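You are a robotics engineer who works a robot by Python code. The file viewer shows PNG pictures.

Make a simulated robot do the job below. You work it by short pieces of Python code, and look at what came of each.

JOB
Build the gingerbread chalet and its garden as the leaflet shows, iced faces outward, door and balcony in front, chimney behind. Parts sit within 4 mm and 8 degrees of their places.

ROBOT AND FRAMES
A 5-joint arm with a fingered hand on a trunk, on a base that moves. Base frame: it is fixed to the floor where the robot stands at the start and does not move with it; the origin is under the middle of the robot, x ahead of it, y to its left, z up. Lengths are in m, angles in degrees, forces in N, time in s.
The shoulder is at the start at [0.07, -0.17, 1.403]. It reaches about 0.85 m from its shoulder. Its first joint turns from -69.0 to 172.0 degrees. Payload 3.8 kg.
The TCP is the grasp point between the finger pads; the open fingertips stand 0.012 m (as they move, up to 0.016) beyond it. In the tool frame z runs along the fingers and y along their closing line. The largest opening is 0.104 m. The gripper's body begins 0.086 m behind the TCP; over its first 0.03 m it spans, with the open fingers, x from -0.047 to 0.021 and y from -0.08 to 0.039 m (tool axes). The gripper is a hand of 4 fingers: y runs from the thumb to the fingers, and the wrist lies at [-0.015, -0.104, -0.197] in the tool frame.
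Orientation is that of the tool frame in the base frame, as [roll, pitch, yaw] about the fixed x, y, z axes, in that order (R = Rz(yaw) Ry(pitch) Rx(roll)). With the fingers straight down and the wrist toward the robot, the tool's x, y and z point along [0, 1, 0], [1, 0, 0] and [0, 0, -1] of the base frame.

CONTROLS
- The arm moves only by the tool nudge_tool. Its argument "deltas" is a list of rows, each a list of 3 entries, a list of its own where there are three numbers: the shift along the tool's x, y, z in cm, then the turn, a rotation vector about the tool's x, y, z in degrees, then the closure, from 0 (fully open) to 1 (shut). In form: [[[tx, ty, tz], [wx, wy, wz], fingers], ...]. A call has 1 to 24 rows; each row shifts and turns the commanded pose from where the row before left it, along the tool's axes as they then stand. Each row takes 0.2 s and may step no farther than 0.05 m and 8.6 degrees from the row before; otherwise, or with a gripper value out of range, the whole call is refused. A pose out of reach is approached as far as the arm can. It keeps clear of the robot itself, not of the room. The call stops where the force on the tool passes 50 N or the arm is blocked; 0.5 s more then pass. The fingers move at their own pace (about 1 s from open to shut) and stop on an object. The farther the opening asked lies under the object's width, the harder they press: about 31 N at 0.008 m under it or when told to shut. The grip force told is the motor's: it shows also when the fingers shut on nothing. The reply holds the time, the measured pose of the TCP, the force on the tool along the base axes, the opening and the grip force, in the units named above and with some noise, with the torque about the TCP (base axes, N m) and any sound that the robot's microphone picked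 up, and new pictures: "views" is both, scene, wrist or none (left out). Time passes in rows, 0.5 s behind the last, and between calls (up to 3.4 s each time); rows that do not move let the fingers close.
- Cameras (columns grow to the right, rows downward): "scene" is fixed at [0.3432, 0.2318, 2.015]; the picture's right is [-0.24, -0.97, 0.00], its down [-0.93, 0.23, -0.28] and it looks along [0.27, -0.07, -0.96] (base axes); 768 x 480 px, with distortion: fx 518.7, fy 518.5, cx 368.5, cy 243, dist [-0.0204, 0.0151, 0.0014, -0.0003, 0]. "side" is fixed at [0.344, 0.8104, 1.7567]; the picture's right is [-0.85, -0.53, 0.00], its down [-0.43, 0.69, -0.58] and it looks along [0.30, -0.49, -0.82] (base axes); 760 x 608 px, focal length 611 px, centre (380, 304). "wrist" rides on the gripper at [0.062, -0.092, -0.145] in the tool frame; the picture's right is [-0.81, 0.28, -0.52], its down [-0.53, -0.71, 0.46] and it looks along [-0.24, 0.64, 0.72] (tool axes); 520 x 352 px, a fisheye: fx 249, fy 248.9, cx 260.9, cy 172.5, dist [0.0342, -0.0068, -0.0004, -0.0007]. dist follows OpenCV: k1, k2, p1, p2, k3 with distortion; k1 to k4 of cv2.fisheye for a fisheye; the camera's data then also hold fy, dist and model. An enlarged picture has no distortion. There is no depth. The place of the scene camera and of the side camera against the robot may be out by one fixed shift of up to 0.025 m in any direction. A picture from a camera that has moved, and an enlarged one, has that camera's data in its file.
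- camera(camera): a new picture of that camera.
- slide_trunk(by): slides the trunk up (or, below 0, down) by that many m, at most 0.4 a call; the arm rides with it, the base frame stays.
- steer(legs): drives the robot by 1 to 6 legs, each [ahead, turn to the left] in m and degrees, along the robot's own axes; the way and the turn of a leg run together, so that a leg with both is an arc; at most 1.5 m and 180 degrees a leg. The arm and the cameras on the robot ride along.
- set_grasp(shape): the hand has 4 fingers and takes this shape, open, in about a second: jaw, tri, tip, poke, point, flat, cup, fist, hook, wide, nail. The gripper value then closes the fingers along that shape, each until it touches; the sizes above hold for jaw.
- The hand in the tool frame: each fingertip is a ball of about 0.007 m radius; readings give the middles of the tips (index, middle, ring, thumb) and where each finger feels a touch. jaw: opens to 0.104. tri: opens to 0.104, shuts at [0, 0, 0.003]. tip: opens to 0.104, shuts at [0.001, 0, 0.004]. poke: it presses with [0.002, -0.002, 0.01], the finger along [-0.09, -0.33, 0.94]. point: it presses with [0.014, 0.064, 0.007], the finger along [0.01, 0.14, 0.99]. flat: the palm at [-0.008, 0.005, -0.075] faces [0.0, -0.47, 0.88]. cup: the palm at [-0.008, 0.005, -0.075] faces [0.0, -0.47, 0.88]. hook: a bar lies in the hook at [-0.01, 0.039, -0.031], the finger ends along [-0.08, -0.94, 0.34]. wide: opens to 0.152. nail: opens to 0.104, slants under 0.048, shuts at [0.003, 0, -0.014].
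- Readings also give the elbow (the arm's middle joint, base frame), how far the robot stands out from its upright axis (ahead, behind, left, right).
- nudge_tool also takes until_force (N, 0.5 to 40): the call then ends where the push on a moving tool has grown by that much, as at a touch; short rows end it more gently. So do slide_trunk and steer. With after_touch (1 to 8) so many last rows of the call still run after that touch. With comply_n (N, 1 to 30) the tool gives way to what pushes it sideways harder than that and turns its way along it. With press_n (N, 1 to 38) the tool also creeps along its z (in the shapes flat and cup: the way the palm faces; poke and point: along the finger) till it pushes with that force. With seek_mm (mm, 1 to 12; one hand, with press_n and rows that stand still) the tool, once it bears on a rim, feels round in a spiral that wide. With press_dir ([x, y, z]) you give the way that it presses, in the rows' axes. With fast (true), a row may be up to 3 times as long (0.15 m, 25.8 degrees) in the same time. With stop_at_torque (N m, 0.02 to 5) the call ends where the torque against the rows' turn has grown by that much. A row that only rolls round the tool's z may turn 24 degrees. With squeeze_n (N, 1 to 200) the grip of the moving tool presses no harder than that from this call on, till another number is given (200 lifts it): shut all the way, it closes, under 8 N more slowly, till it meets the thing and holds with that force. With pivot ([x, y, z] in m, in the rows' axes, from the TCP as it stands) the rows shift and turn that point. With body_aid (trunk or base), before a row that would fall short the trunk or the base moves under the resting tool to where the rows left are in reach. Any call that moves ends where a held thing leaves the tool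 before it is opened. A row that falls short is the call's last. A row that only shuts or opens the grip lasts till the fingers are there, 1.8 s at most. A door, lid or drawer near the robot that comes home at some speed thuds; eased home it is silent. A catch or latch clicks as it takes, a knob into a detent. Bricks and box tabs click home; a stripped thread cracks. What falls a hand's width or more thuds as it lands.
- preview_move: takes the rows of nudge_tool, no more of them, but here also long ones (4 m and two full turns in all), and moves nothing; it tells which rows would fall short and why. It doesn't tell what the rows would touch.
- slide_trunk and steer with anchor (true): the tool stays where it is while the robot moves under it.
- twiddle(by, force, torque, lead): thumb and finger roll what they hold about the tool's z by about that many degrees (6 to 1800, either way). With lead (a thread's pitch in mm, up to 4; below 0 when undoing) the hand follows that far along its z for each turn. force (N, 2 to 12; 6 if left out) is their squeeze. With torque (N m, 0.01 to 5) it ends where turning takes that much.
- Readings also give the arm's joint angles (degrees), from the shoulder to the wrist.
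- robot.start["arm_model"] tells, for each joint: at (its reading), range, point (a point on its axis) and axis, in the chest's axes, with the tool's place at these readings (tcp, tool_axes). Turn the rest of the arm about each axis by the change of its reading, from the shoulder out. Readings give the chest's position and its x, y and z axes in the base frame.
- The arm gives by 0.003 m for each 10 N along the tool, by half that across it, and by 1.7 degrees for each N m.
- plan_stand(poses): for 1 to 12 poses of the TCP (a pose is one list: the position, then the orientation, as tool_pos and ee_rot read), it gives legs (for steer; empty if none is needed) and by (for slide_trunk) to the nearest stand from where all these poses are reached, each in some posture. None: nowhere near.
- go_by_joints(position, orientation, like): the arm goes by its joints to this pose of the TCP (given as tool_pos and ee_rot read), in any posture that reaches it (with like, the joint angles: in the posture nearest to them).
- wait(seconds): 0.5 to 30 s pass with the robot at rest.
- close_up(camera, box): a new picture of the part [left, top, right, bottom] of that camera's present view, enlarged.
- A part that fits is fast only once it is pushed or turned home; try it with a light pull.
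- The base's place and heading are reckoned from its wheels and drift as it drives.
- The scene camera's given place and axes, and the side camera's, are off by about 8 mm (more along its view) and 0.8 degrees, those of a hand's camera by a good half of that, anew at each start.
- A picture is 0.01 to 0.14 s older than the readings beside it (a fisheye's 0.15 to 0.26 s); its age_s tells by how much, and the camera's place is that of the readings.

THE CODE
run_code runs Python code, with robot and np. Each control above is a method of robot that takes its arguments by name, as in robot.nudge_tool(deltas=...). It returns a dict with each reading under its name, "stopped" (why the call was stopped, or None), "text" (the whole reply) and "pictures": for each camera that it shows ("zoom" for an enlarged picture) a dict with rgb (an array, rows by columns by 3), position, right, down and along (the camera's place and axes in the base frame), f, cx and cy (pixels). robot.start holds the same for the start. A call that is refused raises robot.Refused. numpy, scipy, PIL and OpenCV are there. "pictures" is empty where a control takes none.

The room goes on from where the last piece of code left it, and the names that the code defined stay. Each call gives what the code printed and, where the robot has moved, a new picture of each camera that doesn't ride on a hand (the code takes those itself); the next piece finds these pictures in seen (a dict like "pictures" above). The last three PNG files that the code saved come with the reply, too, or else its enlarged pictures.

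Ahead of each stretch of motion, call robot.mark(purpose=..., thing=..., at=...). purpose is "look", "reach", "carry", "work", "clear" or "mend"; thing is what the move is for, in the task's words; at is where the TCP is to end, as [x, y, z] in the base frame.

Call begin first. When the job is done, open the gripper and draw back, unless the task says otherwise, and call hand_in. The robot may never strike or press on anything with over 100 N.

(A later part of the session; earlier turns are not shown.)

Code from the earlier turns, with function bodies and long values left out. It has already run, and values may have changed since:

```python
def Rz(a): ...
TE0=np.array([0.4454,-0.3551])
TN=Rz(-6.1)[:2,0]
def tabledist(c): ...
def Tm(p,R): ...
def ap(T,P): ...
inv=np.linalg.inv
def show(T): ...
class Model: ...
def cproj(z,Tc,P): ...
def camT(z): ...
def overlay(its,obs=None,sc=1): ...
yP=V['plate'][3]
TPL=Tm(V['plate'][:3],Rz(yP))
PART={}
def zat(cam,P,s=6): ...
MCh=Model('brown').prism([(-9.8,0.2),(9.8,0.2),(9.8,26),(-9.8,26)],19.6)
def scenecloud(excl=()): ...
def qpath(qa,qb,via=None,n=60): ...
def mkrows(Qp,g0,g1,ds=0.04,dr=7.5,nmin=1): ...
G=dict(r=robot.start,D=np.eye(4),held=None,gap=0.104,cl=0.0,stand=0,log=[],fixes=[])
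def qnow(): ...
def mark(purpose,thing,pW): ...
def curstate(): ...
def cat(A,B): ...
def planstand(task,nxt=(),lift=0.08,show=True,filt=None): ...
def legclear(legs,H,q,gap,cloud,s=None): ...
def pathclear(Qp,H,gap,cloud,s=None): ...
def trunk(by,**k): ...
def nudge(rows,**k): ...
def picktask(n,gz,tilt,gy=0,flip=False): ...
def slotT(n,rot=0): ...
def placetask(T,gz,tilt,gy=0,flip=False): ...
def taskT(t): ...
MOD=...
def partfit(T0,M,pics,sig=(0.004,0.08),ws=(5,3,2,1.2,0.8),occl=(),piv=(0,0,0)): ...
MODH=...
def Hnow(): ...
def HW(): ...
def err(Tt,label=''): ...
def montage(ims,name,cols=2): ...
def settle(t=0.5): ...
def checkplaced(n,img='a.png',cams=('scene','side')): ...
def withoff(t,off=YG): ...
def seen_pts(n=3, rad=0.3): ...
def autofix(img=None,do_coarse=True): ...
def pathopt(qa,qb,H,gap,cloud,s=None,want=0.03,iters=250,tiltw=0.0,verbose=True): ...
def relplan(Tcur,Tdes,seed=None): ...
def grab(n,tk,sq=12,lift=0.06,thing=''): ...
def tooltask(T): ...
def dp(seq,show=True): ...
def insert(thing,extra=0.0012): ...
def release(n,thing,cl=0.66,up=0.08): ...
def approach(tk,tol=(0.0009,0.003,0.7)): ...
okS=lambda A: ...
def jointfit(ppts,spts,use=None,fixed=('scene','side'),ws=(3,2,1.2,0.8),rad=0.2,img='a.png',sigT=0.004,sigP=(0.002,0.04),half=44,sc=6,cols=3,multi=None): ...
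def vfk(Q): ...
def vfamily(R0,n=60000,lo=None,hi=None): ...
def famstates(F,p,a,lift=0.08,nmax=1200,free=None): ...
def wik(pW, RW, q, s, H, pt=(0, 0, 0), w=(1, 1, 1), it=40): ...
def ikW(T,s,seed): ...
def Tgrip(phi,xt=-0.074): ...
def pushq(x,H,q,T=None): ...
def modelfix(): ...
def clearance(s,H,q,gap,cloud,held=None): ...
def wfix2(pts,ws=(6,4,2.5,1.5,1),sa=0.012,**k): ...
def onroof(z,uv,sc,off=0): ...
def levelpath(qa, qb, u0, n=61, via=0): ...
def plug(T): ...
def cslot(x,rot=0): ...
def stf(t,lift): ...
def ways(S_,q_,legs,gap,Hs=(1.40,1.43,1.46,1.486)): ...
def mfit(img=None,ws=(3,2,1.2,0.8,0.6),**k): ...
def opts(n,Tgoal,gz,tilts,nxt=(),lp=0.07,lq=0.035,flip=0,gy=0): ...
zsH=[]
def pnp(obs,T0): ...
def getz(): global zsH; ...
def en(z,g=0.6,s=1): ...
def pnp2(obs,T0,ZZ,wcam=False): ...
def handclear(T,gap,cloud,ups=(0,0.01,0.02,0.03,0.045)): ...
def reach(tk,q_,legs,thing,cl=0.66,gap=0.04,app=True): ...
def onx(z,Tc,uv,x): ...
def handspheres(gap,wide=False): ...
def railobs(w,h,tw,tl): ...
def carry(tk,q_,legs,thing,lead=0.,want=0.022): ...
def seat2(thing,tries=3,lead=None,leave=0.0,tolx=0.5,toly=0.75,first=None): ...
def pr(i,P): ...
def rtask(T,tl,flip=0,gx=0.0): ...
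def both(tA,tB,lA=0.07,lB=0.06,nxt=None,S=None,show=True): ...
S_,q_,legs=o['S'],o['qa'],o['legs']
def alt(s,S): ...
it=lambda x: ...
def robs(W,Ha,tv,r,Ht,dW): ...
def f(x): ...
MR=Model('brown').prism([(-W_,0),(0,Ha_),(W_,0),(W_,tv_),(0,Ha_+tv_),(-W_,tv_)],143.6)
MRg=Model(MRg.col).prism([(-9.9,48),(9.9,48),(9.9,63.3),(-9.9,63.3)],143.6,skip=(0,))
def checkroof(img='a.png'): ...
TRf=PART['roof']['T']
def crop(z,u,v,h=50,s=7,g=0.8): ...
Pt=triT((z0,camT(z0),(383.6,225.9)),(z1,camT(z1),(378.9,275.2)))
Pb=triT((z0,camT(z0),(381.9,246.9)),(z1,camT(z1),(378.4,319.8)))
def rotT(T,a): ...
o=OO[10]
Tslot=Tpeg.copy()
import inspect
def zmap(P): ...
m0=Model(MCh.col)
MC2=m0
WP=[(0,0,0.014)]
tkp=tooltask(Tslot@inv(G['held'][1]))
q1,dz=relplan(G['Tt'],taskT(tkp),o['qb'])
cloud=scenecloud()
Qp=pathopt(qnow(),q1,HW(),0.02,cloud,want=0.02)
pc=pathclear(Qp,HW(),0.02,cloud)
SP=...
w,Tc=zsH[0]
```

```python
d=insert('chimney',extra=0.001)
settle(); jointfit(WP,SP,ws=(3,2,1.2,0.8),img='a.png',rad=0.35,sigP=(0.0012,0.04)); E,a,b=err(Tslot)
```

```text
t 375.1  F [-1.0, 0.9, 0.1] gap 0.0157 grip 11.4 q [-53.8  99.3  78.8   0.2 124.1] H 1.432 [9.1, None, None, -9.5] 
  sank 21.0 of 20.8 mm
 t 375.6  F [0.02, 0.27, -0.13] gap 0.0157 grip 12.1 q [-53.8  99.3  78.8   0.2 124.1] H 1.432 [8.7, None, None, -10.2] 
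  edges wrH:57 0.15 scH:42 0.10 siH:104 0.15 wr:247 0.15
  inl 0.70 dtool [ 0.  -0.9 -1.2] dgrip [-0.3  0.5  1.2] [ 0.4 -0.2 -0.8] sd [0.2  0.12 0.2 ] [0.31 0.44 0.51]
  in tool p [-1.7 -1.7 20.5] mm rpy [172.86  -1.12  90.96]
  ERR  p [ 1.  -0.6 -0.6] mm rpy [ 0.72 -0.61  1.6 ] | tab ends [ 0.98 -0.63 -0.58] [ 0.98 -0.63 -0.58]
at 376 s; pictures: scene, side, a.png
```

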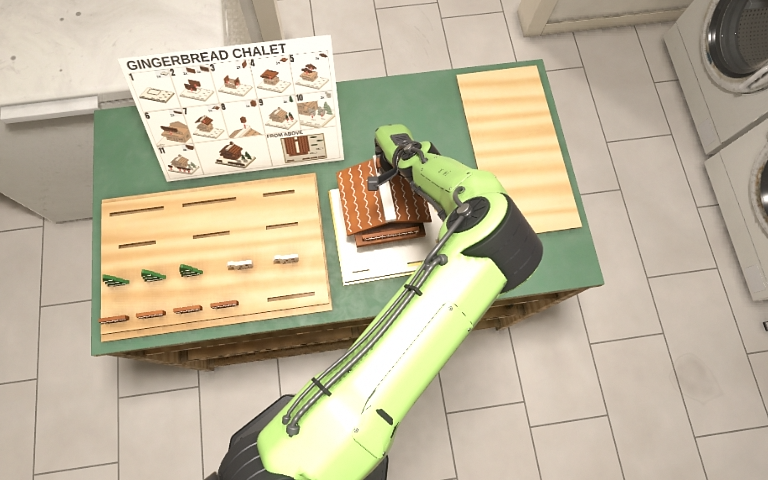

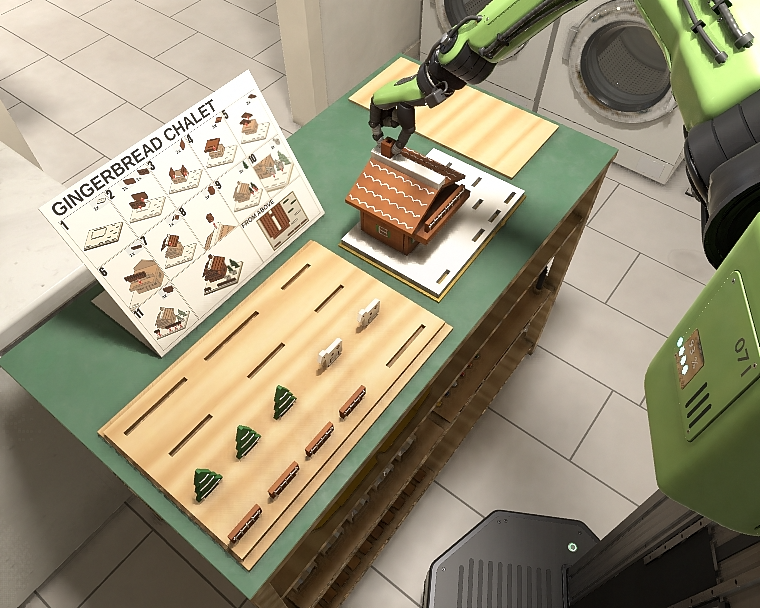

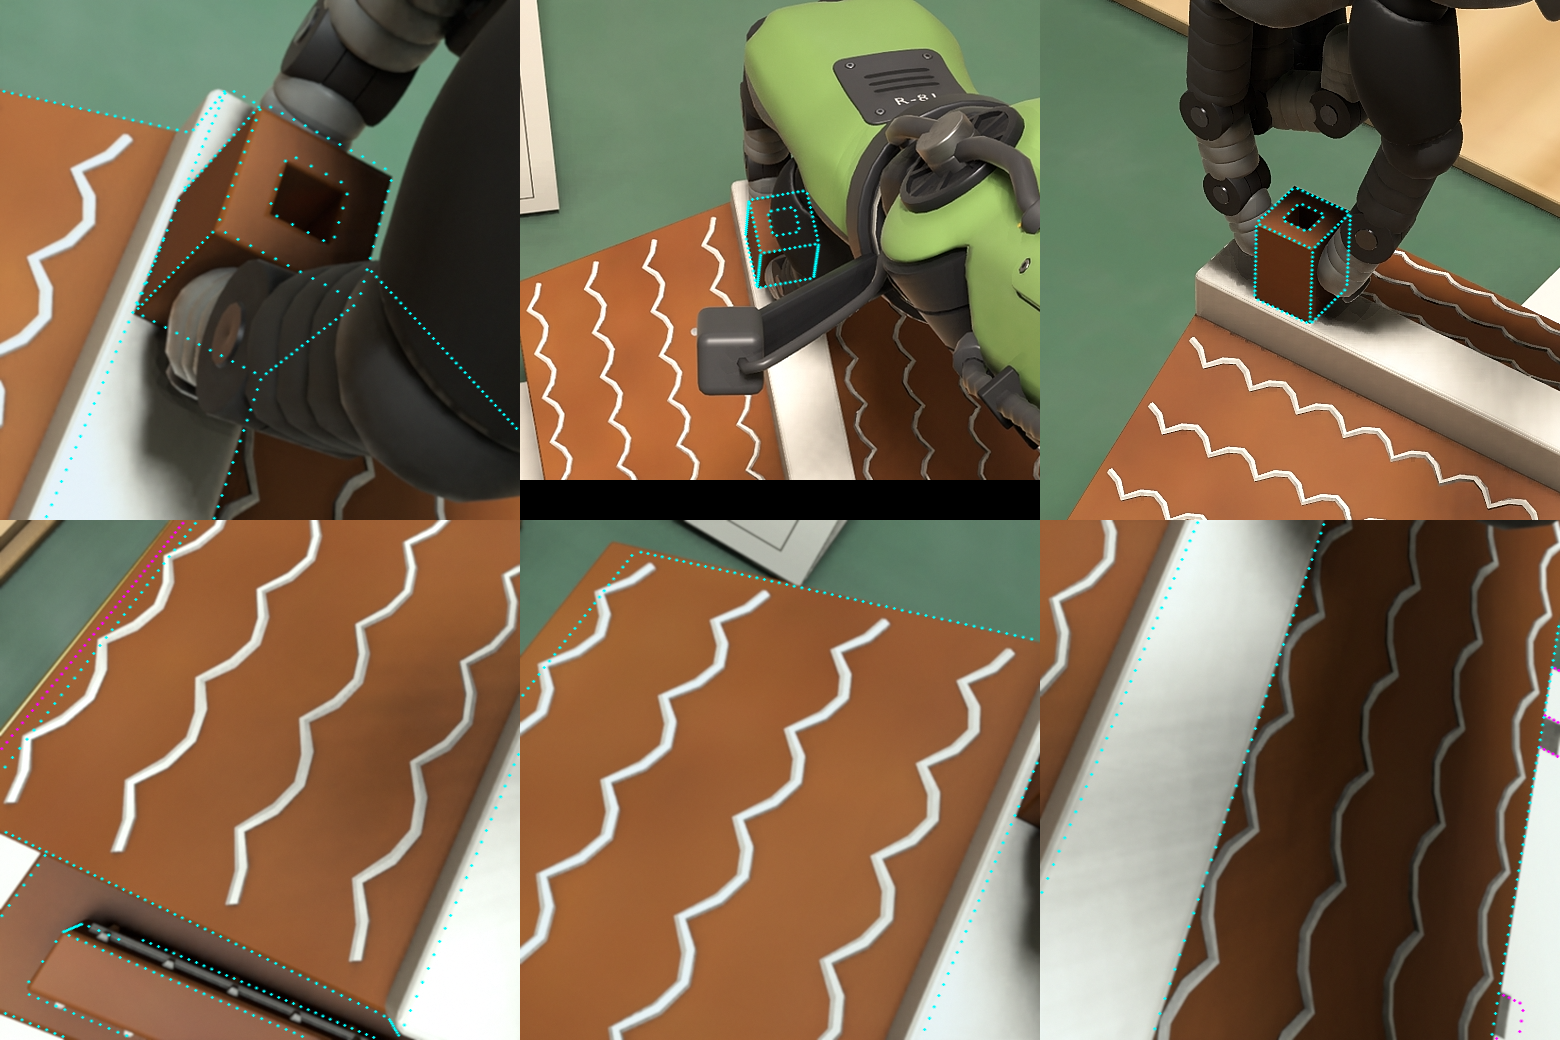

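```python
release('chim','chimney',cl=0.68,up=0.054); trunk(1.4865-Hnow())
PART['chim']['T']=G['Tp'].copy(); PART['chim']['goal']=Tm(ap(TPL,[0.08,0.05,0.147]),Rz(yP))
checkplaced('chim','a.png')
for k in ('tree','cow','fence'):
    M=MODH.get(k,MOD.get(k)); P=np.array([e[0] for e in M.E]); P=P[P[:,0]>0]; print(k,getattr(M,'tl',None),getattr(M,'tw',None),np.unique((P*1000).round(1),axis=0)[:,1:].tolist(), P[:,0].max())
```

```text
t 377.1  F [-0.2, -0.09, 0.11] gap 0.0327 grip 0.1 q [-53.8  99.2  78.9   0.  124.1] H 1.432  
 t 378.4  F [-0.9, 0.2, 0.1] gap 0.033 grip 0.0 q [-53.8  99.2  79.    0.  124.1] H 1.486  
  edges sc:31 0.04 si:108 0.22
  PLACED chim p [-0.6  0.9 -0. ] mm rpy [-0.1   0.1   0.82] sd [0.23 0.29 0.27] [0.6  0.5  0.83]
tree 12 24 [[-23.5, 0.2], [-18.5, 22.0], [-14.0, 22.0], [-13.5, 42.0], [-11.8, -11.8], [-11.8, 0.2], [-10.0, 42.0], [-1.2, 70.0], [1.2, 70.0], [10.0, 42.0], [11.8, -11.8], [11.8, 0.2], [13.5, 42.0], [14.0, 22.0], [18.5, 22.0], [23.5, 0.2]] 0.00375
cow 12 30 [[-21.5, 29.5], [-19.0, 0.2], [-18.5, 33.0], [-14.8, -11.8], [-14.8, 0.2], [12.0, 33.0], [14.8, -11.8], [14.8, 0.2], [16.5, 42.0], [19.0, 0.2], [19.5, 25.0], [26.0, 42.0], [27.5, 23.0], [31.0, 28.0]] 0.00375
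fence 12 36 [[-27.8, 0.2], [-27.8, 21.8], [-17.8, -11.8], [-17.8, 0.2], [17.8, -11.8], [17.8, 0.2], [27.8, 0.2], [27.8, 21.8]] 0.00375
at 378 s; pictures: scene, side, a.png
```

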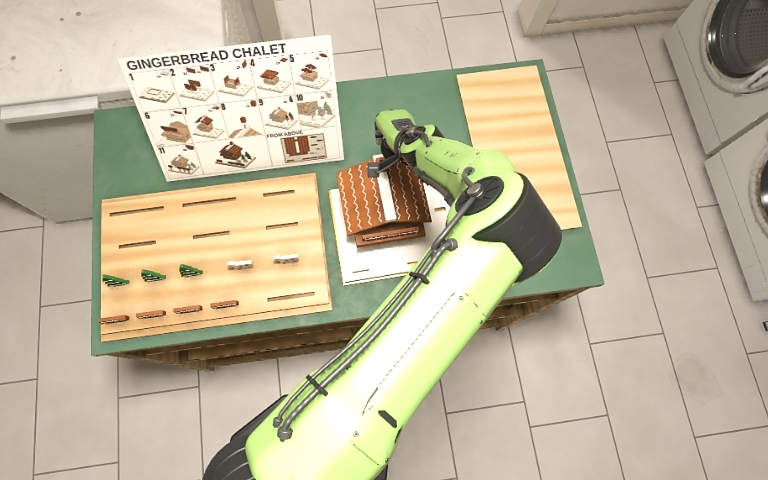

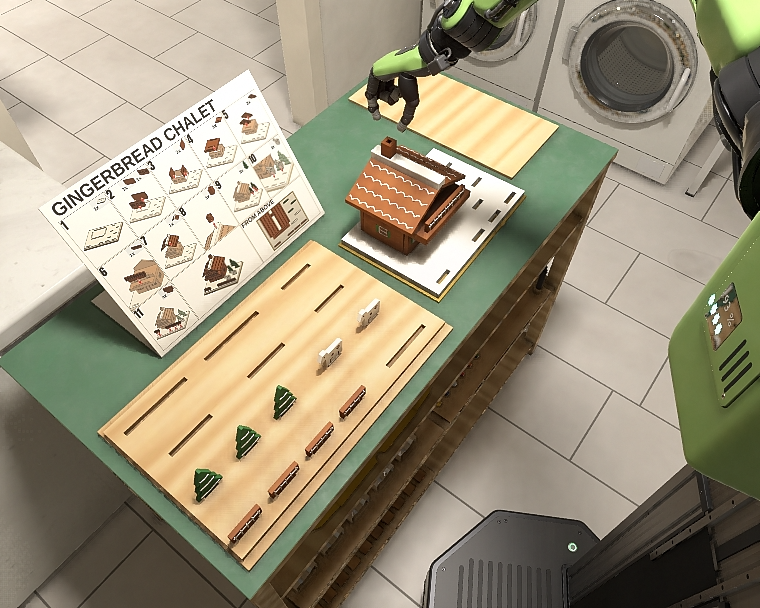

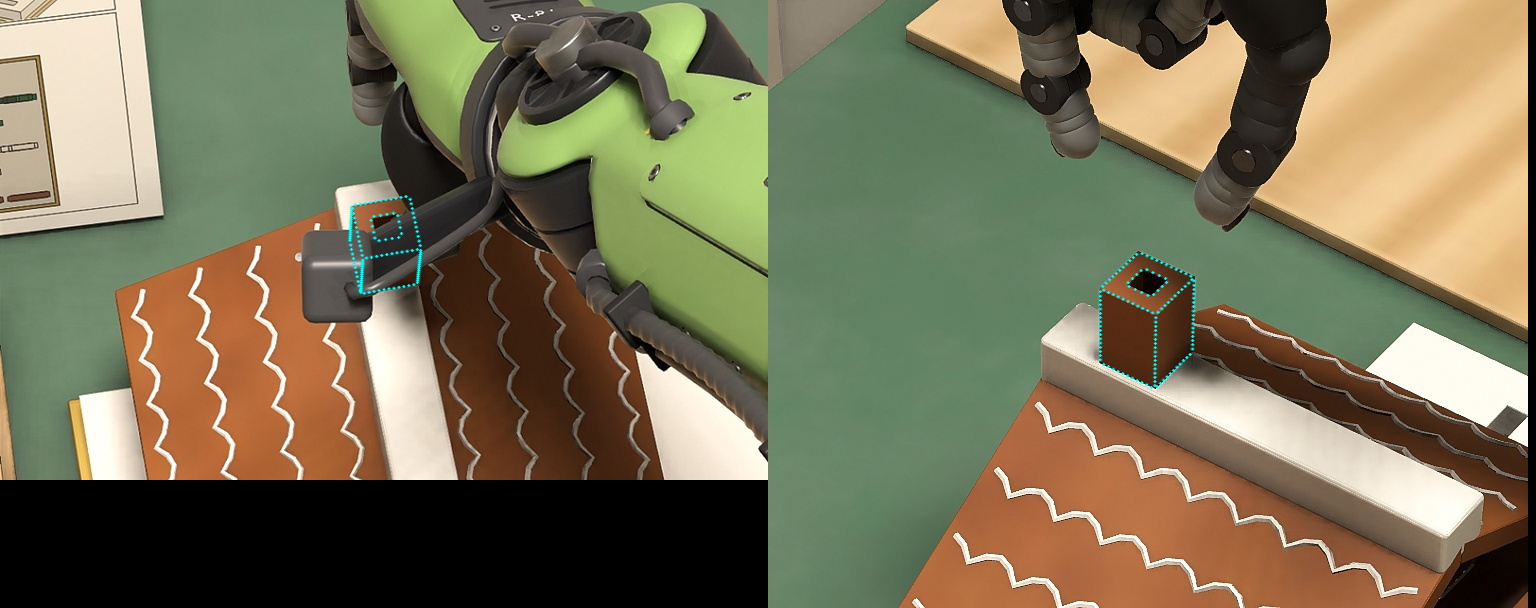

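```python
M=PART['roof']['M']; P=np.array([e[0] for e in M.E]+[e[1] for e in M.E]); print(np.unique((P*1000).round(1),axis=0).tolist())
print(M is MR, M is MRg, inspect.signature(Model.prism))
zs=[zat('scene',ap(TRf,[0,0,0.03]),4),zat('side',ap(TRf,[0,0,0.02]),4)]
montage(overlay([(z,camT(z),M,TRf,[]) for z in zs]),'a.png')
```

```text
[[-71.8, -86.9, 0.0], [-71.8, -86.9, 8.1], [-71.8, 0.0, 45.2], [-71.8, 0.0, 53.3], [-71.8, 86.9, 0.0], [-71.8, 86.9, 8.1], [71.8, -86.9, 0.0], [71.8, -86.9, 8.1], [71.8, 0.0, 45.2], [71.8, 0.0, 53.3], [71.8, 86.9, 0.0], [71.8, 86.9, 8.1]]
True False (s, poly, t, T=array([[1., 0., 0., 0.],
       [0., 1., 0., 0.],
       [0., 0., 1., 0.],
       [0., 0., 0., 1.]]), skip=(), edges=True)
at 378 s; pictures: a.png
```

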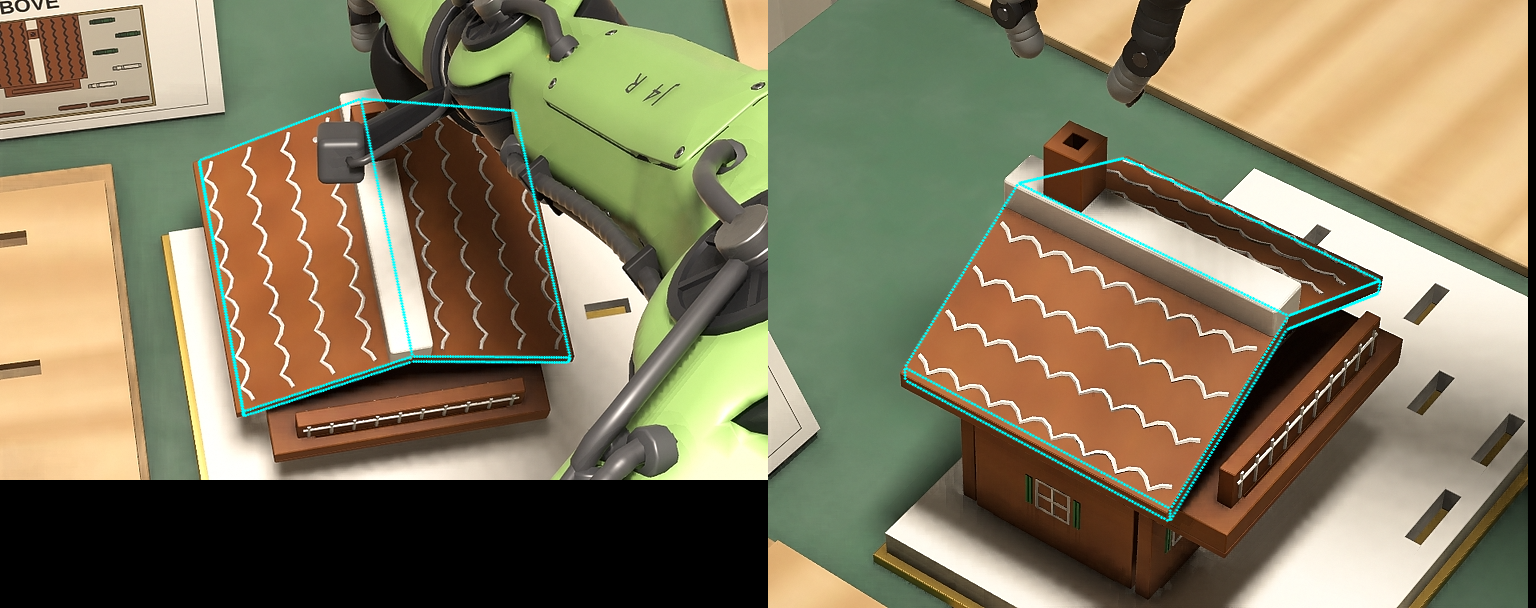

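```python
def roofM(hw,th=8.1,sl=0.52,hx=71.8):
    m=Model(MR.col); 
    def mp(P):
        P=np.array(P,float)*1000; Q=P.copy(); eav=np.abs(P[...,1])>50; top=np.where(eav,P[...,2]>4,P[...,2]>50)
        Q[...,0]=np.sign(P[...,0])*hx; Q[...,1]=np.where(eav,np.sign(P[...,1])*hw,0); Q[...,2]=53.3-np.where(eav,sl*hw,0)-np.where(top,0,th); return Q/1000
    m.E=[(mp(e[0]),mp(e[1]))+tuple(e[2:]) for e in MR.E]; m.F=[mp(f) for f in MR.F]; return m
oc=[(PART['chim']['M'],PART['chim']['T'])]
for hw in (89,90,91):
    m=roofM(hw); T,its,sd=partfit(TRf,m,[(z,camT(z)) for z in zs],sig=(0.002,0.02),ws=(5,3,2,1.2),occl=oc); print(hw,show(inv(TPL)@T))
    if hw==90: montage(overlay(its),'a.png'); m90,T90=m,T
```

```text
edges sc:357 0.18 si:468 0.18
89 p [39.2 50.4 82.8] mm rpy [-0.65 -0.4   0.19]
  edges sc:363 0.08 si:465 0.16
90 p [38.5 51.3 84.2] mm rpy [ 0.09 -0.29  0.37]
  edges sc:361 0.18 si:466 0.15
91 p [37.6 52.1 85.8] mm rpy [ 0.87 -0.05  0.48]
at 378 s; pictures: a.png
```

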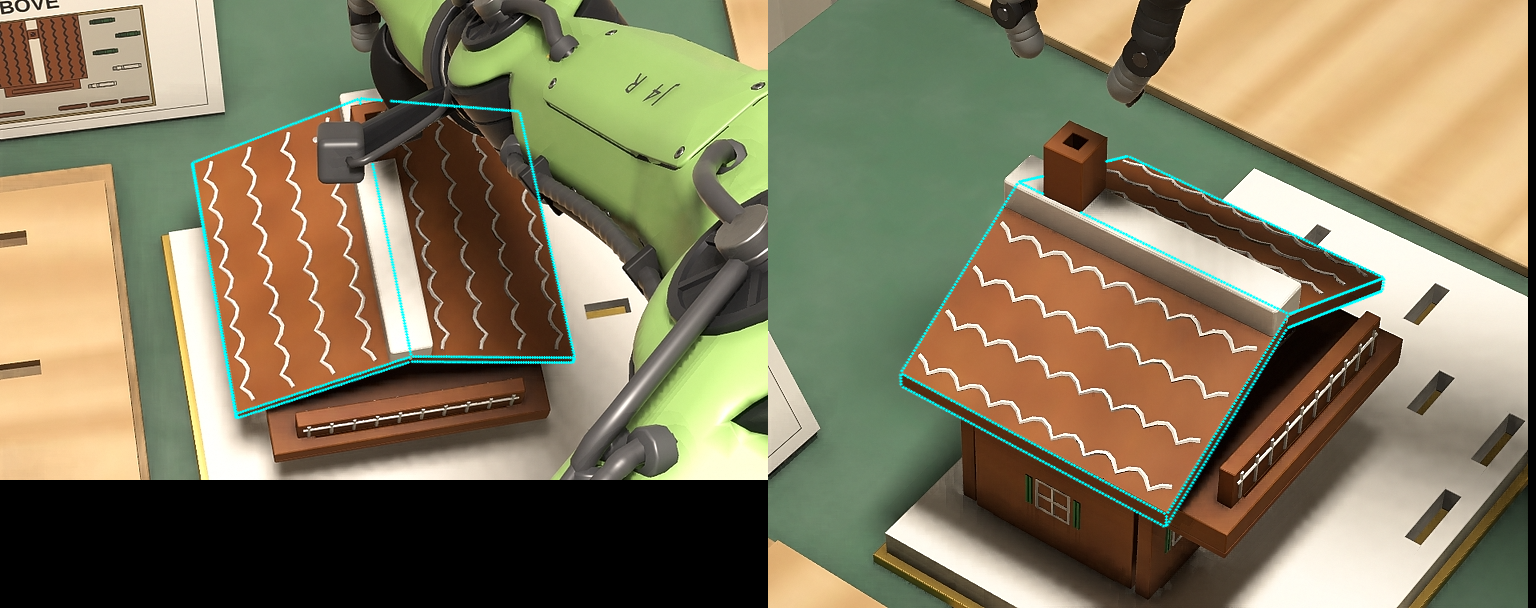

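```python
PART['roof']['M']=m90; PART['roof']['T']=T90
if 'roof' in MOD: MOD['roof']=m90
cloud=scenecloud(); Pr=ap(inv(TPL),cloud[0].data[cloud[1]=='roof'])*1000; print(Pr.min(0),Pr.max(0),len(Pr))
Pr=ap(inv(TPL),cloud[0].data[cloud[1]=='rail'])*1000; print('rail',Pr.min(0),Pr.max(0),len(Pr))
Pr=ap(inv(TPL),cloud[0].data[cloud[1]=='ceil'])*1000; print('ceil',Pr.min(0),Pr.max(0),len(Pr))
YG=0.0012
GO={'tree':0.045,'cow':0.026,'fence':0.018}
seq=[('t3','s_tree1'),('t2','s_tree2'),('t1','s_tree3'),('cow2','s_cow2'),('cow1','s_cow1'),('f4','s_f4'),('f3','s_f3'),('f2','s_f2'),('f1','s_f1')]
sav={n:dict(p) for n,p in PART.items()}
for n,s in seq:
    cl_=scenecloud((n,)); gz=GO[PART[n]['kind']]; Tg_=slotT(s,0); line=[]
    for tl in (-30,-15,0,10,20,30):
        h=handclear(taskT(withoff(placetask(Tg_,gz,tl),YG)),0.02,cl_,ups=np.arange(0,0.13,0.005)); line.append('%d: %.0f %s(%d)'%(tl,h[0],h[2],h[1]))
    print(n,s,' | '.join(line)); PART[n]['T']=Tg_; PART[n]['where']='placed'
for n in sav: PART[n].update(sav[n])
```

```text
[-33.8773 -39.1895  82.1394] [110.9092 141.7362 164.4412] 5410
rail [-49.3774  -8.6311  64.6587] [-41.0598 111.0989  97.9326] 876
ceil [-54.466  -23.6711  52.8036] [ 99.3556 124.2944  76.1266] 5542
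t3 s_tree1 -30: -21 roof(71) | -15: 17 roof(71) | 0: 31 roof(9) | 10: 38 roof(2) | 20: 37 roof(0) | 30: 37 roof(0)
t2 s_tree2 -30: 10 roof(71) | -15: 21 t3(7) | 0: 25 t3(2) | 10: 26 t3(1) | 20: 25 t3(0) | 30: 25 t3(0)
t1 s_tree3 -30: -3 roof(10) | -15: 13 roof(10) | 0: 11 t2(31) | 10: 5 t2(31) | 20: -1 t2(31) | 30: -7 t2(33)
cow2 s_cow2 -30: 1 t1(10) | -15: 13 t1(7) | 0: 20 t1(5) | 10: 22 t1(1) | 20: 22 t1(0) | 30: 21 t1(0)
cow1 s_cow1 -30: -11 roof(48) | -15: -3 roof(10) | 0: 7 cow2(31) | 10: 2 cow2(31) | 20: -3 cow2(31) | 30: -4 cow2(19)
f4 s_f4 -30: 12 cow1(7) | -15: 20 cow1(6) | 0: 25 cow1(5) | 10: 28 cow1(5) | 20: 30 cow1(0) | 30: 29 cow1(0)
f3 s_f3 -30: 2 cow1(19) | -15: 5 cow1(6) | 0: 6 cow1(19) | 10: 4 cow1(19) | 20: 2 cow1(19) | 30: 1 cow1(19)
f2 s_f2 -30: -4 ceil(22) | -15: -2 ceil(22) | 0: -3 ceil(22) | 10: -4 ceil(22) | 20: -0 ceil(21) | 30: 2 ceil(19)
f1 s_f1 -30: 2 ceil(19) | -15: -2 ceil(22) | 0: -3 ceil(22) | 10: -4 ceil(22) | 20: -4 ceil(22) | 30: -4 ceil(23)
at 378 s; pictures: none, as the robot has not moved
```

```python
def nxtset(n,gz,tilts=(-15,0,15)):
    return cat([stf(withoff(picktask(n,gz,tl),YG),0.07) for tl in tilts])
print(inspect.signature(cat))
N2=stf(withoff(picktask('t2',0.045,10),YG),0.07)
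for n in ('t3','t1'):
    oo=opts(n,slotT('s_tree1',0),0.045,(-15,0,10,20,30,40),nxt=[N2],lp=0.09,lq=0.09)
```

```text
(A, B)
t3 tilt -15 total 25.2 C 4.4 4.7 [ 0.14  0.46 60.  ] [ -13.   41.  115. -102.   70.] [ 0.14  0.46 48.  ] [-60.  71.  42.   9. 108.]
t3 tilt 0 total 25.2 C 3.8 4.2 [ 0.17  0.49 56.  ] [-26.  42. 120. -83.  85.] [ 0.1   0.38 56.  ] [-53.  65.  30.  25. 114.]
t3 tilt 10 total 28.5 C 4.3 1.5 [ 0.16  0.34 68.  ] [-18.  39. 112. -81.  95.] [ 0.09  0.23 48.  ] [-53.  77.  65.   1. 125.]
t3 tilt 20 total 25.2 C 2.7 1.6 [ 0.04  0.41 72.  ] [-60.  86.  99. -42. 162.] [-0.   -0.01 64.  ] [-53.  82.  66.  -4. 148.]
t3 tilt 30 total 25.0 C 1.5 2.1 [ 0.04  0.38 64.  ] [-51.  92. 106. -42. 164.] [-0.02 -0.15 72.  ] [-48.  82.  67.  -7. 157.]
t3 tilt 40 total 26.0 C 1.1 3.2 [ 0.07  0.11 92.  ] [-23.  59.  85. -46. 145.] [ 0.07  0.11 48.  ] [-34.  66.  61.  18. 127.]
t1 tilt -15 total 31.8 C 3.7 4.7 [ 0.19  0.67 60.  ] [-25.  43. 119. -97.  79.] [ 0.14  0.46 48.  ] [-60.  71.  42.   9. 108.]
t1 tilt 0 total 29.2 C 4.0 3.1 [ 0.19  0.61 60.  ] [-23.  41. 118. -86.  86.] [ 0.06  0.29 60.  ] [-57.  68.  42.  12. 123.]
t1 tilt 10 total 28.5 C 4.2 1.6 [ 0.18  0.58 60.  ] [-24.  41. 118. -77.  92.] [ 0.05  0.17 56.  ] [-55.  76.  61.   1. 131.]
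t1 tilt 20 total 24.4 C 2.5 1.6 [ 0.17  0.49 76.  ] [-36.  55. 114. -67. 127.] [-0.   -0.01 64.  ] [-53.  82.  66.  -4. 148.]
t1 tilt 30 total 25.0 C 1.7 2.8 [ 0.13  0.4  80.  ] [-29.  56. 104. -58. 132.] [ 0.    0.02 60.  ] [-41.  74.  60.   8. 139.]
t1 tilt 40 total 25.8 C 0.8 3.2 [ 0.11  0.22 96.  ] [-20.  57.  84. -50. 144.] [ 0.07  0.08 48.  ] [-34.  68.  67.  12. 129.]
at 378 s; pictures: none, as the robot has not moved
```

```python
seq=[('t1','s_tree1'),('t2','s_tree3'),('t3','s_tree2'),('cow1','s_cow1'),('cow2','s_cow2')]
sav={n:dict(p) for n,p in PART.items()}
for n,s in seq:
    cl_=scenecloud((n,)); gz=GO[PART[n]['kind']]; Tg_=slotT(s,0); line=[]
    for tl in (0,10,20,30,40):
        h=handclear(taskT(withoff(placetask(Tg_,gz,tl),YG)),0.02,cl_,ups=np.arange(0,0.13,0.005))
        h2=handclear(taskT(withoff(picktask(n,gz,tl),YG)),0.03,cl_,ups=np.arange(0,0.13,0.005)); line.append('%d: %.0f %s(%d) / %.0f %s'%(tl,h[0],h[2],h[1],h2[0],h2[2]))
    print(n,s,' | '.join(line)); PART[n]['T']=Tg_; PART[n]['where']='placed'
for n in sav: PART[n].update(sav[n])
ST={}
def PK(n,tl):
    if (n,tl) not in ST: ST[n,tl]=stf(withoff(picktask(n,GO[PART[n]['kind']],tl),YG),0.09)
    return ST[n,tl]
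def PLc(s,k,tl):
    if (s,tl) not in ST: ST[s,tl]=stf(withoff(placetask(slotT(s,0),GO[k],tl),YG),0.09)
    return ST[s,tl]
for order in (('t1','t2','t3'),('t3','t2','t1')):
  for tl in (20,25,30):
    sq=[curstate()]
    for n,s in zip(order,('s_tree1','s_tree3','s_tree2')): sq+=[PK(n,tl),PLc(s,'tree',tl)]
    sq+=[PK('cow1',tl)]
    print(order,tl); dp(sq,True)
```

```text
t1 s_tree1 0: 31 roof(9) / 43 t2 | 10: 38 roof(2) / 36 t2 | 20: 37 roof(0) / 30 t2 | 30: 37 roof(0) / 23 t2 | 40: 36 roof(0) / 12 t2
t2 s_tree3 0: 27 roof(9) / 43 t3 | 10: 28 t1(19) / 36 t3 | 20: 28 t1(19) / 30 t3 | 30: 29 t1(19) / 24 t3 | 40: 29 t1(19) / 12 t3
t3 s_tree2 0: 25 t1(2) / 51 f3 | 10: 26 t1(1) / 51 f3 | 20: 25 t1(0) / 50 f3 | 30: 25 t1(0) / 44 cow1 | 40: 24 t1(0) / 37 cow1
cow1 s_cow1 0: 14 roof(10) / 42 cow2 | 10: 24 roof(2) / 35 cow2 | 20: 24 roof(0) / 28 cow2 | 30: 23 roof(0) / 23 cow2 | 40: 22 roof(0) / 14 cow2
cow2 s_cow2 0: 20 t2(5) / 89 roof | 10: 22 t2(1) / 73 roof | 20: 22 t2(0) / 56 roof | 30: 21 t2(0) / 39 roof | 40: 21 t2(0) / 26 roof
('t1', 't2', 't3') 20
total 52.0
   [ 0.174  0.489 72.   ] q [-29.  49. 114. -69. 116.] H 1.39 C 2.8 G 1.03 d 0.36 a -6 [[0.0455, 36.19], [0.0, 11.71]]
   [ 0.006  0.054 64.   ] q [-49.  73.  57.   4. 138.] H 1.38 C 2.3 G 1.22 d 0.48 a -4 [[-0.4659, -6.06]]
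   [ 0.167  0.429 68.   ] q [-28.  47. 116. -70. 111.] H 1.38 C 3.2 G 1.10 d 0.36 a -6 [[0.4081, 2.41]]
   [-0.017  0.117 52.   ] q [-49.  79.  70.  -1. 134.] H 1.37 C 1.6 G 1.04 d 0.51 a -4 [[-0.3635, -14.91]]
   [ 0.164  0.399 64.   ] q [-34.  53. 121. -67. 116.] H 1.37 C 3.3 G 1.20 d 0.36 a -6 [[0.3359, 10.67]]
   [ 0.006  0.054 52.   ] q [-50.  81.  72.  -2. 137.] H 1.36 C 1.5 G 1.01 d 0.48 a -4 [[-0.3795, 0.0], [0.0, -13.47]]
   [ 0.118  0.253 68.   ] q [-29.  48. 108. -60. 112.] H 1.39 C 2.6 G 1.16 d 0.39 a -6 [[0.2291, 14.6]]
('t1', 't2', 't3') 25
total 48.4
   [ 0.174  0.489 72.   ] q [-36.  58. 119. -67. 130.] H 1.36 C 2.8 G 1.10 d 0.36 a -6 [[0.0455, 36.19], [0.0, 11.71]]
   [ 0.03  -0.009 56.   ] q [-49.  85.  78.  -9. 147.] H 1.34 C 1.4 G 0.98 d 0.45 a -4 [[-0.5179, 0.0], [0.0, -17.89]]
   [ 0.158  0.339 84.   ] q [-38.  59. 109. -64. 139.] H 1.39 C 2.3 G 0.91 d 0.36 a -6 [[0.3747, 27.73]]
   [ 0.017 -0.128 64.   ] q [-52.  86.  94. -30. 154.] H 1.35 C 1.3 G 0.90 d 0.45 a -4 [[-0.4905, -18.56]]
   [ 0.148  0.25  76.   ] q [-21.  46. 109. -69. 115.] H 1.38 C 3.2 G 1.02 d 0.36 a -6 [[0.4008, 10.19]]
   [ 0.011 -0.188 68.   ] q [-53.  85.  85. -23. 157.] H 1.35 C 1.2 G 0.89 d 0.45 a -4 [[-0.4592, -6.82]]
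   [ 0.109  0.164 80.   ] q [-32.  55. 103. -58. 130.] H 1.39 C 1.8 G 1.01 d 0.39 a -6 [[0.3655, 11.12]]
('t1', 't2', 't3') 30
total 45.6
   [ 0.131  0.372 84.   ] q [-28.  55.  99. -57. 134.] H 1.39 C 1.4 G 0.88 d 0.39 a -6 [[0.0, 59.37], [-0.0866, 0.53]]
   [ 0.011 -0.188 72.   ] q [-49.  84.  76. -15. 160.] H 1.33 C 1.7 G 1.06 d 0.45 a -4 [[-0.5742, -11.78]]
   [ 0.125  0.313 84.   ] q [-35.  61. 103. -57. 142.] H 1.38 C 2.0 G 1.05 d 0.39 a -6 [[0.5142, 10.38]]
   [-0.013 -0.125 60.   ] q [-48.  90.  91. -23. 157.] H 1.31 C 1.2 G 0.89 d 0.48 a -4 [[-0.462, -22.82]]
   [ 0.115  0.223 80.   ] q [-23.  51. 101. -58. 126.] H 1.39 C 1.8 G 0.90 d 0.39 a -6 [[0.3729, 19.73]]
   [-0.016 -0.155 60.   ] q [-49.  91.  83. -15. 157.] H 1.30 C 1.3 G 0.93 d 0.48 a -4 [[-0.4019, -18.19]]
   [ 0.072  0.107 84.   ] q [-26.  54.  91. -49. 132.] H 1.39 C 1.6 G 1.02 d 0.42 a -6 [[0.2784, 22.74]]
('t3', 't2', 't1') 20
total 52.8
   [ 0.078  0.438 64.   ] q [-60.  93. 110. -48. 162.] H 1.36 C 2.0 G 0.56 d 0.45 a -6 [[-0.066, -12.77], [0.0, 52.66]]
   [-0.003 -0.036 68.   ] q [-54.  80.  65.  -5. 150.] H 1.37 C 1.6 G 1.04 d 0.48 a -4 [[0.0, 28.65], [-0.4847, -24.65]]
   [ 0.167  0.429 68.   ] q [-28.  47. 116. -70. 111.] H 1.38 C 3.2 G 1.10 d 0.36 a -6 [[0.4948, 0.0]]
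   [-0.017  0.117 52.   ] q [-49.  79.  70.  -1. 134.] H 1.37 C 1.6 G 1.04 d 0.51 a -4 [[-0.3635, -14.91]]
   [ 0.174  0.489 72.   ] q [-29.  49. 114. -69. 116.] H 1.39 C 2.8 G 1.03 d 0.36 a -6 [[0.4196, 18.28]]
   [-0.013 -0.125 72.   ] q [-53.  76.  71. -13. 148.] H 1.39 C 1.9 G 1.11 d 0.48 a -4 [[-0.6413, 0.0]]
   [ 0.118  0.253 68.   ] q [-29.  48. 108. -60. 112.] H 1.39 C 2.6 G 1.16 d 0.39 a -6 [[0.4003, -2.19]]
('t3', 't2', 't1') 25
total 47.9
   [ 0.14   0.462 52.   ] q [-53.  97. 129. -58. 157.] H 1.29 C 1.4 G 0.83 d 0.39 a -6 [[0.0034, 27.89]]
   [ 0.02  -0.098 60.   ] q [-55.  96.  82. -16. 161.] H 1.31 C 0.9 G 0.73 d 0.45 a -4 [[0.0, 43.78], [-0.5826, -35.78]]
   [ 0.158  0.339 84.   ] q [-38.  59. 109. -64. 139.] H 1.39 C 2.3 G 0.91 d 0.36 a -6 [[0.462, 22.82]]
   [ 0.033  0.021 52.   ] q [-44.  74.  88. -17. 132.] H 1.38 C 2.3 G 1.23 d 0.45 a -4 [[-0.3462, -30.71]]
   [ 0.154  0.31  84.   ] q [-10.  43.  95. -68. 113.] H 1.39 C 3.6 G 1.05 d 0.36 a -6 [[0.3169, 30.4]]
   [ 0.03  -0.009 52.   ] q [-46.  79.  81. -10. 136.] H 1.36 C 1.7 G 1.08 d 0.45 a -4 [[-0.3462, -30.71]]
   [ 0.109  0.164 80.   ] q [-32.  55. 103. -58. 130.] H 1.39 C 1.8 G 1.01 d 0.39 a -6 [[0.1915, 26.93]]
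('t3', 't2', 't1') 30
total 47.0
   [ 0.115  0.223 84.   ] q [-31.  57. 101. -57. 138.] H 1.39 C 1.5 G 0.93 d 0.39 a -6 [[0.0, 59.57], [-0.2366, 0.32]]
   [ 0.017 -0.128 64.   ] q [-48.  87.  80. -14. 156.] H 1.32 C 1.5 G 1.01 d 0.45 a -4 [[-0.3667, -19.12]]
   [ 0.154  0.31  80.   ] q [-28.  54. 111. -66. 131.] H 1.36 C 2.2 G 0.86 d 0.36 a -6 [[0.4602, 14.82]]
   [ 0.043  0.11  40.   ] q [-43.  80.  87.  -5. 131.] H 1.34 C 1.8 G 1.09 d 0.45 a -4 [[-0.2329, -38.6]]
   [ 0.158  0.339 88.   ] q [-28.  55. 102. -62. 137.] H 1.39 C 1.9 G 0.76 d 0.36 a -6 [[0.2636, 46.69]]
   [ 0.011 -0.188 60.   ] q [-50.  95.  91. -23. 161.] H 1.30 C 1.0 G 0.78 d 0.45 a -4 [[-0.5526, -27.12]]
   [ 0.102  0.104 84.   ] q [-29.  56. 100. -57. 136.] H 1.37 C 1.5 G 0.90 d 0.39 a -6 [[0.308, 22.82]]
at 378 s; pictures: none, as the robot has not moved
```

```python
n='t1'; sname='s_tree1'; TL=30
tk=withoff(picktask(n,GO['tree'],TL),YG)
S_,q_,H_,legs=planstand(tk,[PLc(sname,'tree',TL),PK('t2',TL)],lift=0.09,filt=okS)
cloud=scenecloud(); ways(S_,q_,legs,0.035,Hs=(1.486,))
```

```text
Traceback (most recent call last):
  File "code200", line 3, in <module>
    S_,q_,H_,legs=planstand(tk,[PLc(sname,'tree',TL),PK('t2',TL)],lift=0.09,filt=okS)
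                  ~~~~~~~~~^^^^^^^^^^^^^^^^^^^^^^^^^^^^^^^^^^^^^^^^^^^^^^^^^^^^^^^^^^
  File "code24", line 4, in tabledist
    c=np.asarray(c); d=(c-TE0)@TN; l=(c-TE0)@TL
                                     ~~~~~~~^~~
ValueError: matmul: Input operand 1 does not have enough dimensions (has 0, gufunc core with signature (n?,k),(k,m?)->(n?,m?) requires 1)
at 378 s; pictures: none, as the robot has not moved
```

```python
import types,dis
def gl(code):
    o={i.argval for i in dis.get_instructions(code) if i.opname in('LOAD_GLOBAL',)}
    for c in code.co_consts:
        if isinstance(c,types.CodeType): o|=gl(c)
    return o
used={}
for k,v in list(globals().items()):
    if isinstance(v,types.FunctionType) and v.__globals__ is globals():
        for g in gl(v.__code__): used.setdefault(g,[]).append(k)
mine='crop rotT Tch Pt Pb pg z0 z1 z2 z3 l a b w TR1 OO o tkA M P zs oc m T its sd GO seq sav ST PK PLc sq n s N2 oo u ov m0 pc d E h h2 line gz tl Pr hw TL tk sname order f k p t i A B tA tB hc ra rb Hh H ok dz q1 Qp r Tc'.split()
for g in mine:
    if g in used: print(g,used[g])
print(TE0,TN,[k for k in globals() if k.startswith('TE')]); dis.dis(tabledist)
```

```text
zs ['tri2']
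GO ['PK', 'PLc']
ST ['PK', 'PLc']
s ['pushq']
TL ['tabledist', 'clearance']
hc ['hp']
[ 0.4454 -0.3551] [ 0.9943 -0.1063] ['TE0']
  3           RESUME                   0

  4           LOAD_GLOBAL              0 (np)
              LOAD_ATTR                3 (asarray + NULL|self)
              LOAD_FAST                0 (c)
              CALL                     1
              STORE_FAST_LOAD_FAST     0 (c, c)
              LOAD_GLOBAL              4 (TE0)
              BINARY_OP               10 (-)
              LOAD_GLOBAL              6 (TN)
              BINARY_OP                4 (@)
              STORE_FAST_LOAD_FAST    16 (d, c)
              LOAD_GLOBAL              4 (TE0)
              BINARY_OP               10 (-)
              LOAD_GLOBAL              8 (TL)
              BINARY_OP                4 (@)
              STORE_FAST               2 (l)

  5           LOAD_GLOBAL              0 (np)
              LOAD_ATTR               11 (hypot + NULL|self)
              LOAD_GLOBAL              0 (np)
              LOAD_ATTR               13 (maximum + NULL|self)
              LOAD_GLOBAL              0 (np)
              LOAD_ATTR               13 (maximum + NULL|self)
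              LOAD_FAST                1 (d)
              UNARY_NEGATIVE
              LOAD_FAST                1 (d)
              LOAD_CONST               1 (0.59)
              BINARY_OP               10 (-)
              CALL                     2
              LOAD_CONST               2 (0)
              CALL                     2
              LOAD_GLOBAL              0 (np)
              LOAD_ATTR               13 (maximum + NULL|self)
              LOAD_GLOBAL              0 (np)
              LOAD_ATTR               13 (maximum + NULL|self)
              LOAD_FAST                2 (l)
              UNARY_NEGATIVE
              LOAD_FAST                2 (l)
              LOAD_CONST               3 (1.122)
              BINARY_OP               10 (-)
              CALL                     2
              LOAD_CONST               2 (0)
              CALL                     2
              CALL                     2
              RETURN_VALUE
at 378 s; pictures: none, as the robot has not moved
```

```python
TL=np.array([-TN[1],TN[0]]); print(TL,used.get('hp'),used.get('pushq'),used.get('tri2'),tabledist(np.array([0.174,0.489])),tabledist(np.array([0.011,-0.188])))
n='t1'; sname='s_tree1'; tilt_=30
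tk=withoff(picktask(n,GO['tree'],tilt_),YG)
S_,q_,H_,legs=planstand(tk,[PLc(sname,'tree',tilt_),PK('t2',tilt_)],lift=0.09,filt=okS)
cloud=scenecloud(); ways(S_,q_,legs,0.035,Hs=(1.486,))
```

```text
[0.1063 0.9943] None None None 0.3595608206526662 0.4496971292517487
total 21.7
   [ 0.113  0.425 76.608] q [-26.  53.  99. -53. 126.] H 1.39 C 2.2 G 1.12 d 0.41 a -6 [[-0.045, 52.5]]
   [-0.019 -0.185 76.   ] q [-49.  81.  65.  -7. 159.] H 1.34 C 2.2 G 1.22 d 0.48 a -4 [[-0.6239, 0.0]]
   [ 0.128  0.343 76.   ] q [-27.  53. 107. -59. 127.] H 1.37 C 2.0 G 1.00 d 0.39 a -6 [[0.5474, 0.0]]
1.486 drive first (np.float64(0.037), 'hand-chim', 0.39) (np.float64(0.06), 'hand-t1') | arm first (np.float64(-0.004), 'hand-roof') (np.float64(-0.0), 'hand-roof', 0.39)
at 378 s; pictures: none, as the robot has not moved
```

```python
from scipy.spatial import cKDTree
def only(cloud,name):
    k=cloud[1]==name; return (cKDTree(cloud[0].data[k]),cloud[1][k])+tuple(cloud[2:])
cl_=only(cloud,'leaflet'); print(len(cloud),legclear(legs,1.486,qnow(),0.035,cl_),pathclear(qpath(qnow(),q_),1.486,0.035,cl_,S_)); print(cl_[0].data.min(0),cl_[0].data.max(0))
```

```text
2 (np.float64(0.137), 'hand-leaflet', 0.39) (np.float64(0.13), 'hand-table')
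[0.883 0.119 0.855] [1.075 0.552 1.118]
at 378 s; pictures: none, as the robot has not moved
```

```python
reach(tk,q_,legs,'tree',cl=0.70,gap=0.035,app=False)
def hover(tk,h):
    dz=tk['p'][2]+h-G['Tt'][2,3]
    if dz<-0.025: trunk(dz); settle(); autofix(None,False)
    E=inv(Tm(tk['p'],Rz(tk['a'])))@G['Tt']; print('  off',(E[:3,3]*1000).round(1))
hover(tk,0.05); autofix('a.png',False)
```

```text
t 381.2  F [-0.2, 0.3, 0.8] gap 0.033 grip 0.1 q [-54.   99.4  78.9   0.  124.3] H 1.487  
 stand [ 0.1132  0.4252 76.9678]
  coarse 3.7 -0.7 -0.6 score 14.8 next 11.2 n 113
  wfix n 188 med 0.12 x [-0.6  0.6 -0.4] [0.06 0.03 0.23] sd [0.33 0.62 0.68]
  path via [0. 0. 0. 0. 0. 0. 0. 0. 0. 0.] pen 0.000 (np.float64(0.062), 'hand-t1')
 t 383.7  F [0.5, -0.4, -0.2] gap 0.0307 grip 0.0 q [-26.8  53.4 100.1 -52.8 127. ] H 1.487  
 t 384.2  F [0.09, 0.17, -0.16] gap 0.0307 grip 0.0 q [-26.8  53.4 100.  -52.7 127. ] H 1.487  
  wfix n 236 med 0.11 x [ 0.3 -2.1  1. ] [-0.14 -0.06 -0.18] sd [0.33 0.28 0.29]
  off [ 0.6 -1.6 95.4]
 t 385.3  F [0.2, 0.4, 0.5] gap 0.0307 grip 0.1 q [-26.9  53.4 100.2 -52.9 127. ] H 1.441  
 t 385.8  F [-0.12, 0.03, 0.1] gap 0.0307 grip 0.0 q [-26.8  53.4 100.1 -52.8 127. ] H 1.441  
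  wfix n 101 med 0.16 x [-0.9  0.1 -0.2] [-0.03 -0.09  0.13] sd [0.62 0.39 1.03]
  off [ 0.3 -1.6 49.3]
  wfix n 101 med 0.16 x [ 0.1  0.  -0.2] [-0.04 -0.09  0.  ] sd [0.6  0.37 0.99]
at 386 s; pictures: scene, side, z.png, a.png
```

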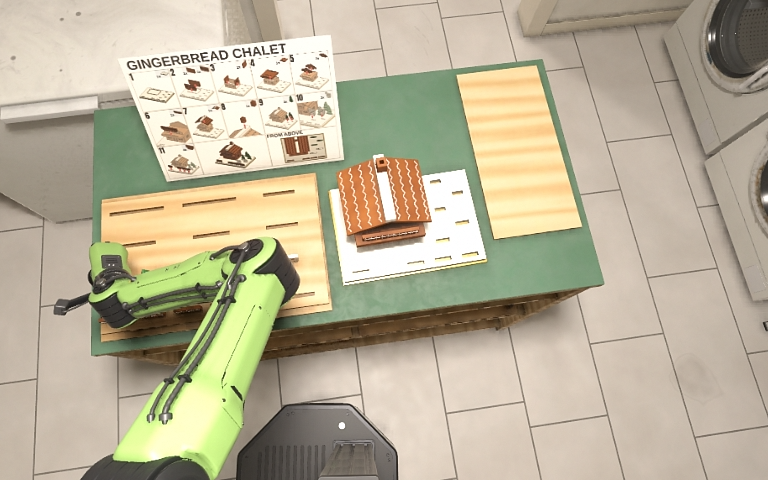

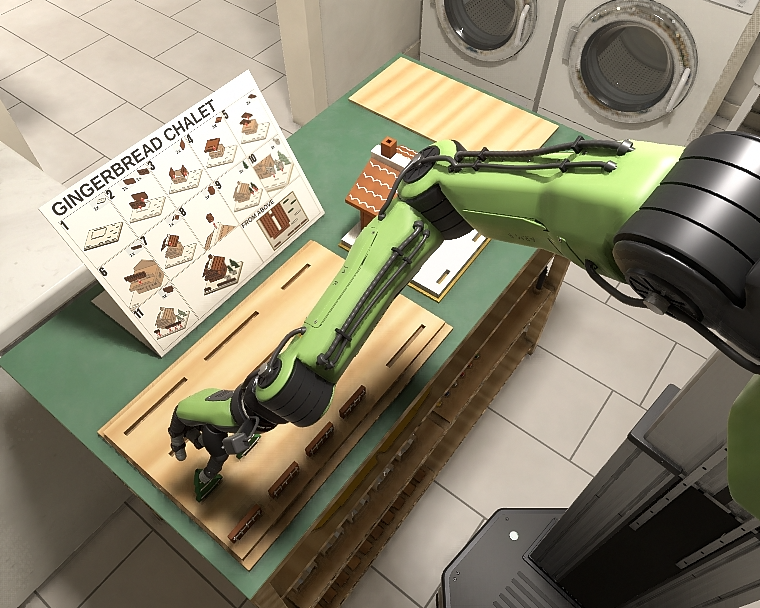

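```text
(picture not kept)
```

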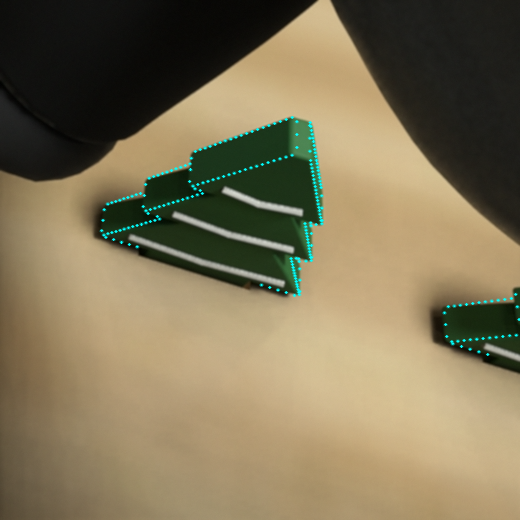

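```python
GO['tree']=0.037; ST={}
tk=withoff(picktask(n,GO['tree'],tilt_,gy=-0.002),YG)
approach(tk)
ok=grab(n,tk,12,0.0,'tree'); print(ok)
G['Tg0']=G['held'][1].copy()
Tslot=slotT(sname,0); tkp=tooltask(Tslot@inv(G['held'][1]))
S_,q_,H_,legs=planstand(tkp,[PK('t2',tilt_),PLc('s_tree3','tree',tilt_)],lift=0.05,filt=okS)
cloud=scenecloud(); ways(S_,q_,legs,0.008,Hs=(1.44,1.46,1.486))
```

```text
off across 0.4 along 0.4 up 57.1 mm, turn 0.24
 t 390.2  F [-0.1, 1.0, -0.1] gap 0.0307 grip 0.1 q [-26.9  53.5 100.1 -52.8 127.1] H 1.384  
 t 392.4  F [0.14, 0.07, 0.24] gap 0.0016 grip 11.9 q [-26.8  53.4 100.1 -52.8 127. ] H 1.384 [1.8, None, None, -6.0] 
  tips [[0.001, 0.0062, 0.0044], [-0.0086, -0.0034, -0.0558], [-0.0245, -0.0067, -0.0643], [-0.0005, -0.0102, 0.0034]]
True
total 20.5
   [ 0.036  0.051 56.   ] q [-40.  71.  64.   5. 133.] H 1.37 C 2.7 G 1.29 d 0.45 a -5 [[-0.3854, 0.0], [0.0, -22.33]]
   [ 0.121  0.283 84.   ] q [-25.  53.  97. -57. 131.] H 1.39 C 1.5 G 0.85 d 0.39 a -6 [[0.2498, 27.73]]
   [-0.01  -0.095 56.   ] q [-48.  92.  93. -22. 155.] H 1.29 C 1.2 G 0.89 d 0.48 a -4 [[-0.4038, -26.19]]
1.44 drive first (np.float64(-0.01), 'hand-roof', 0.413) (np.float64(-0.01), 'hand-roof') | arm first (np.float64(0.033), 'part-table') (np.float64(-0.012), 'hand-chim', 0.413)
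1.46 drive first (np.float64(-0.008), 'hand-roof', 0.413) (np.float64(-0.009), 'hand-roof') | arm first (np.float64(0.046), 'part-t2') (np.float64(-0.008), 'hand-roof', 0.413)
1.486 drive first (np.float64(-0.006), 'hand-roof', 0.413) (np.float64(-0.008), 'hand-roof') | arm first (np.float64(0.056), 'part-t2') (np.float64(-0.007), 'hand-chim', 0.413)
at 392 s; pictures: scene, side
```

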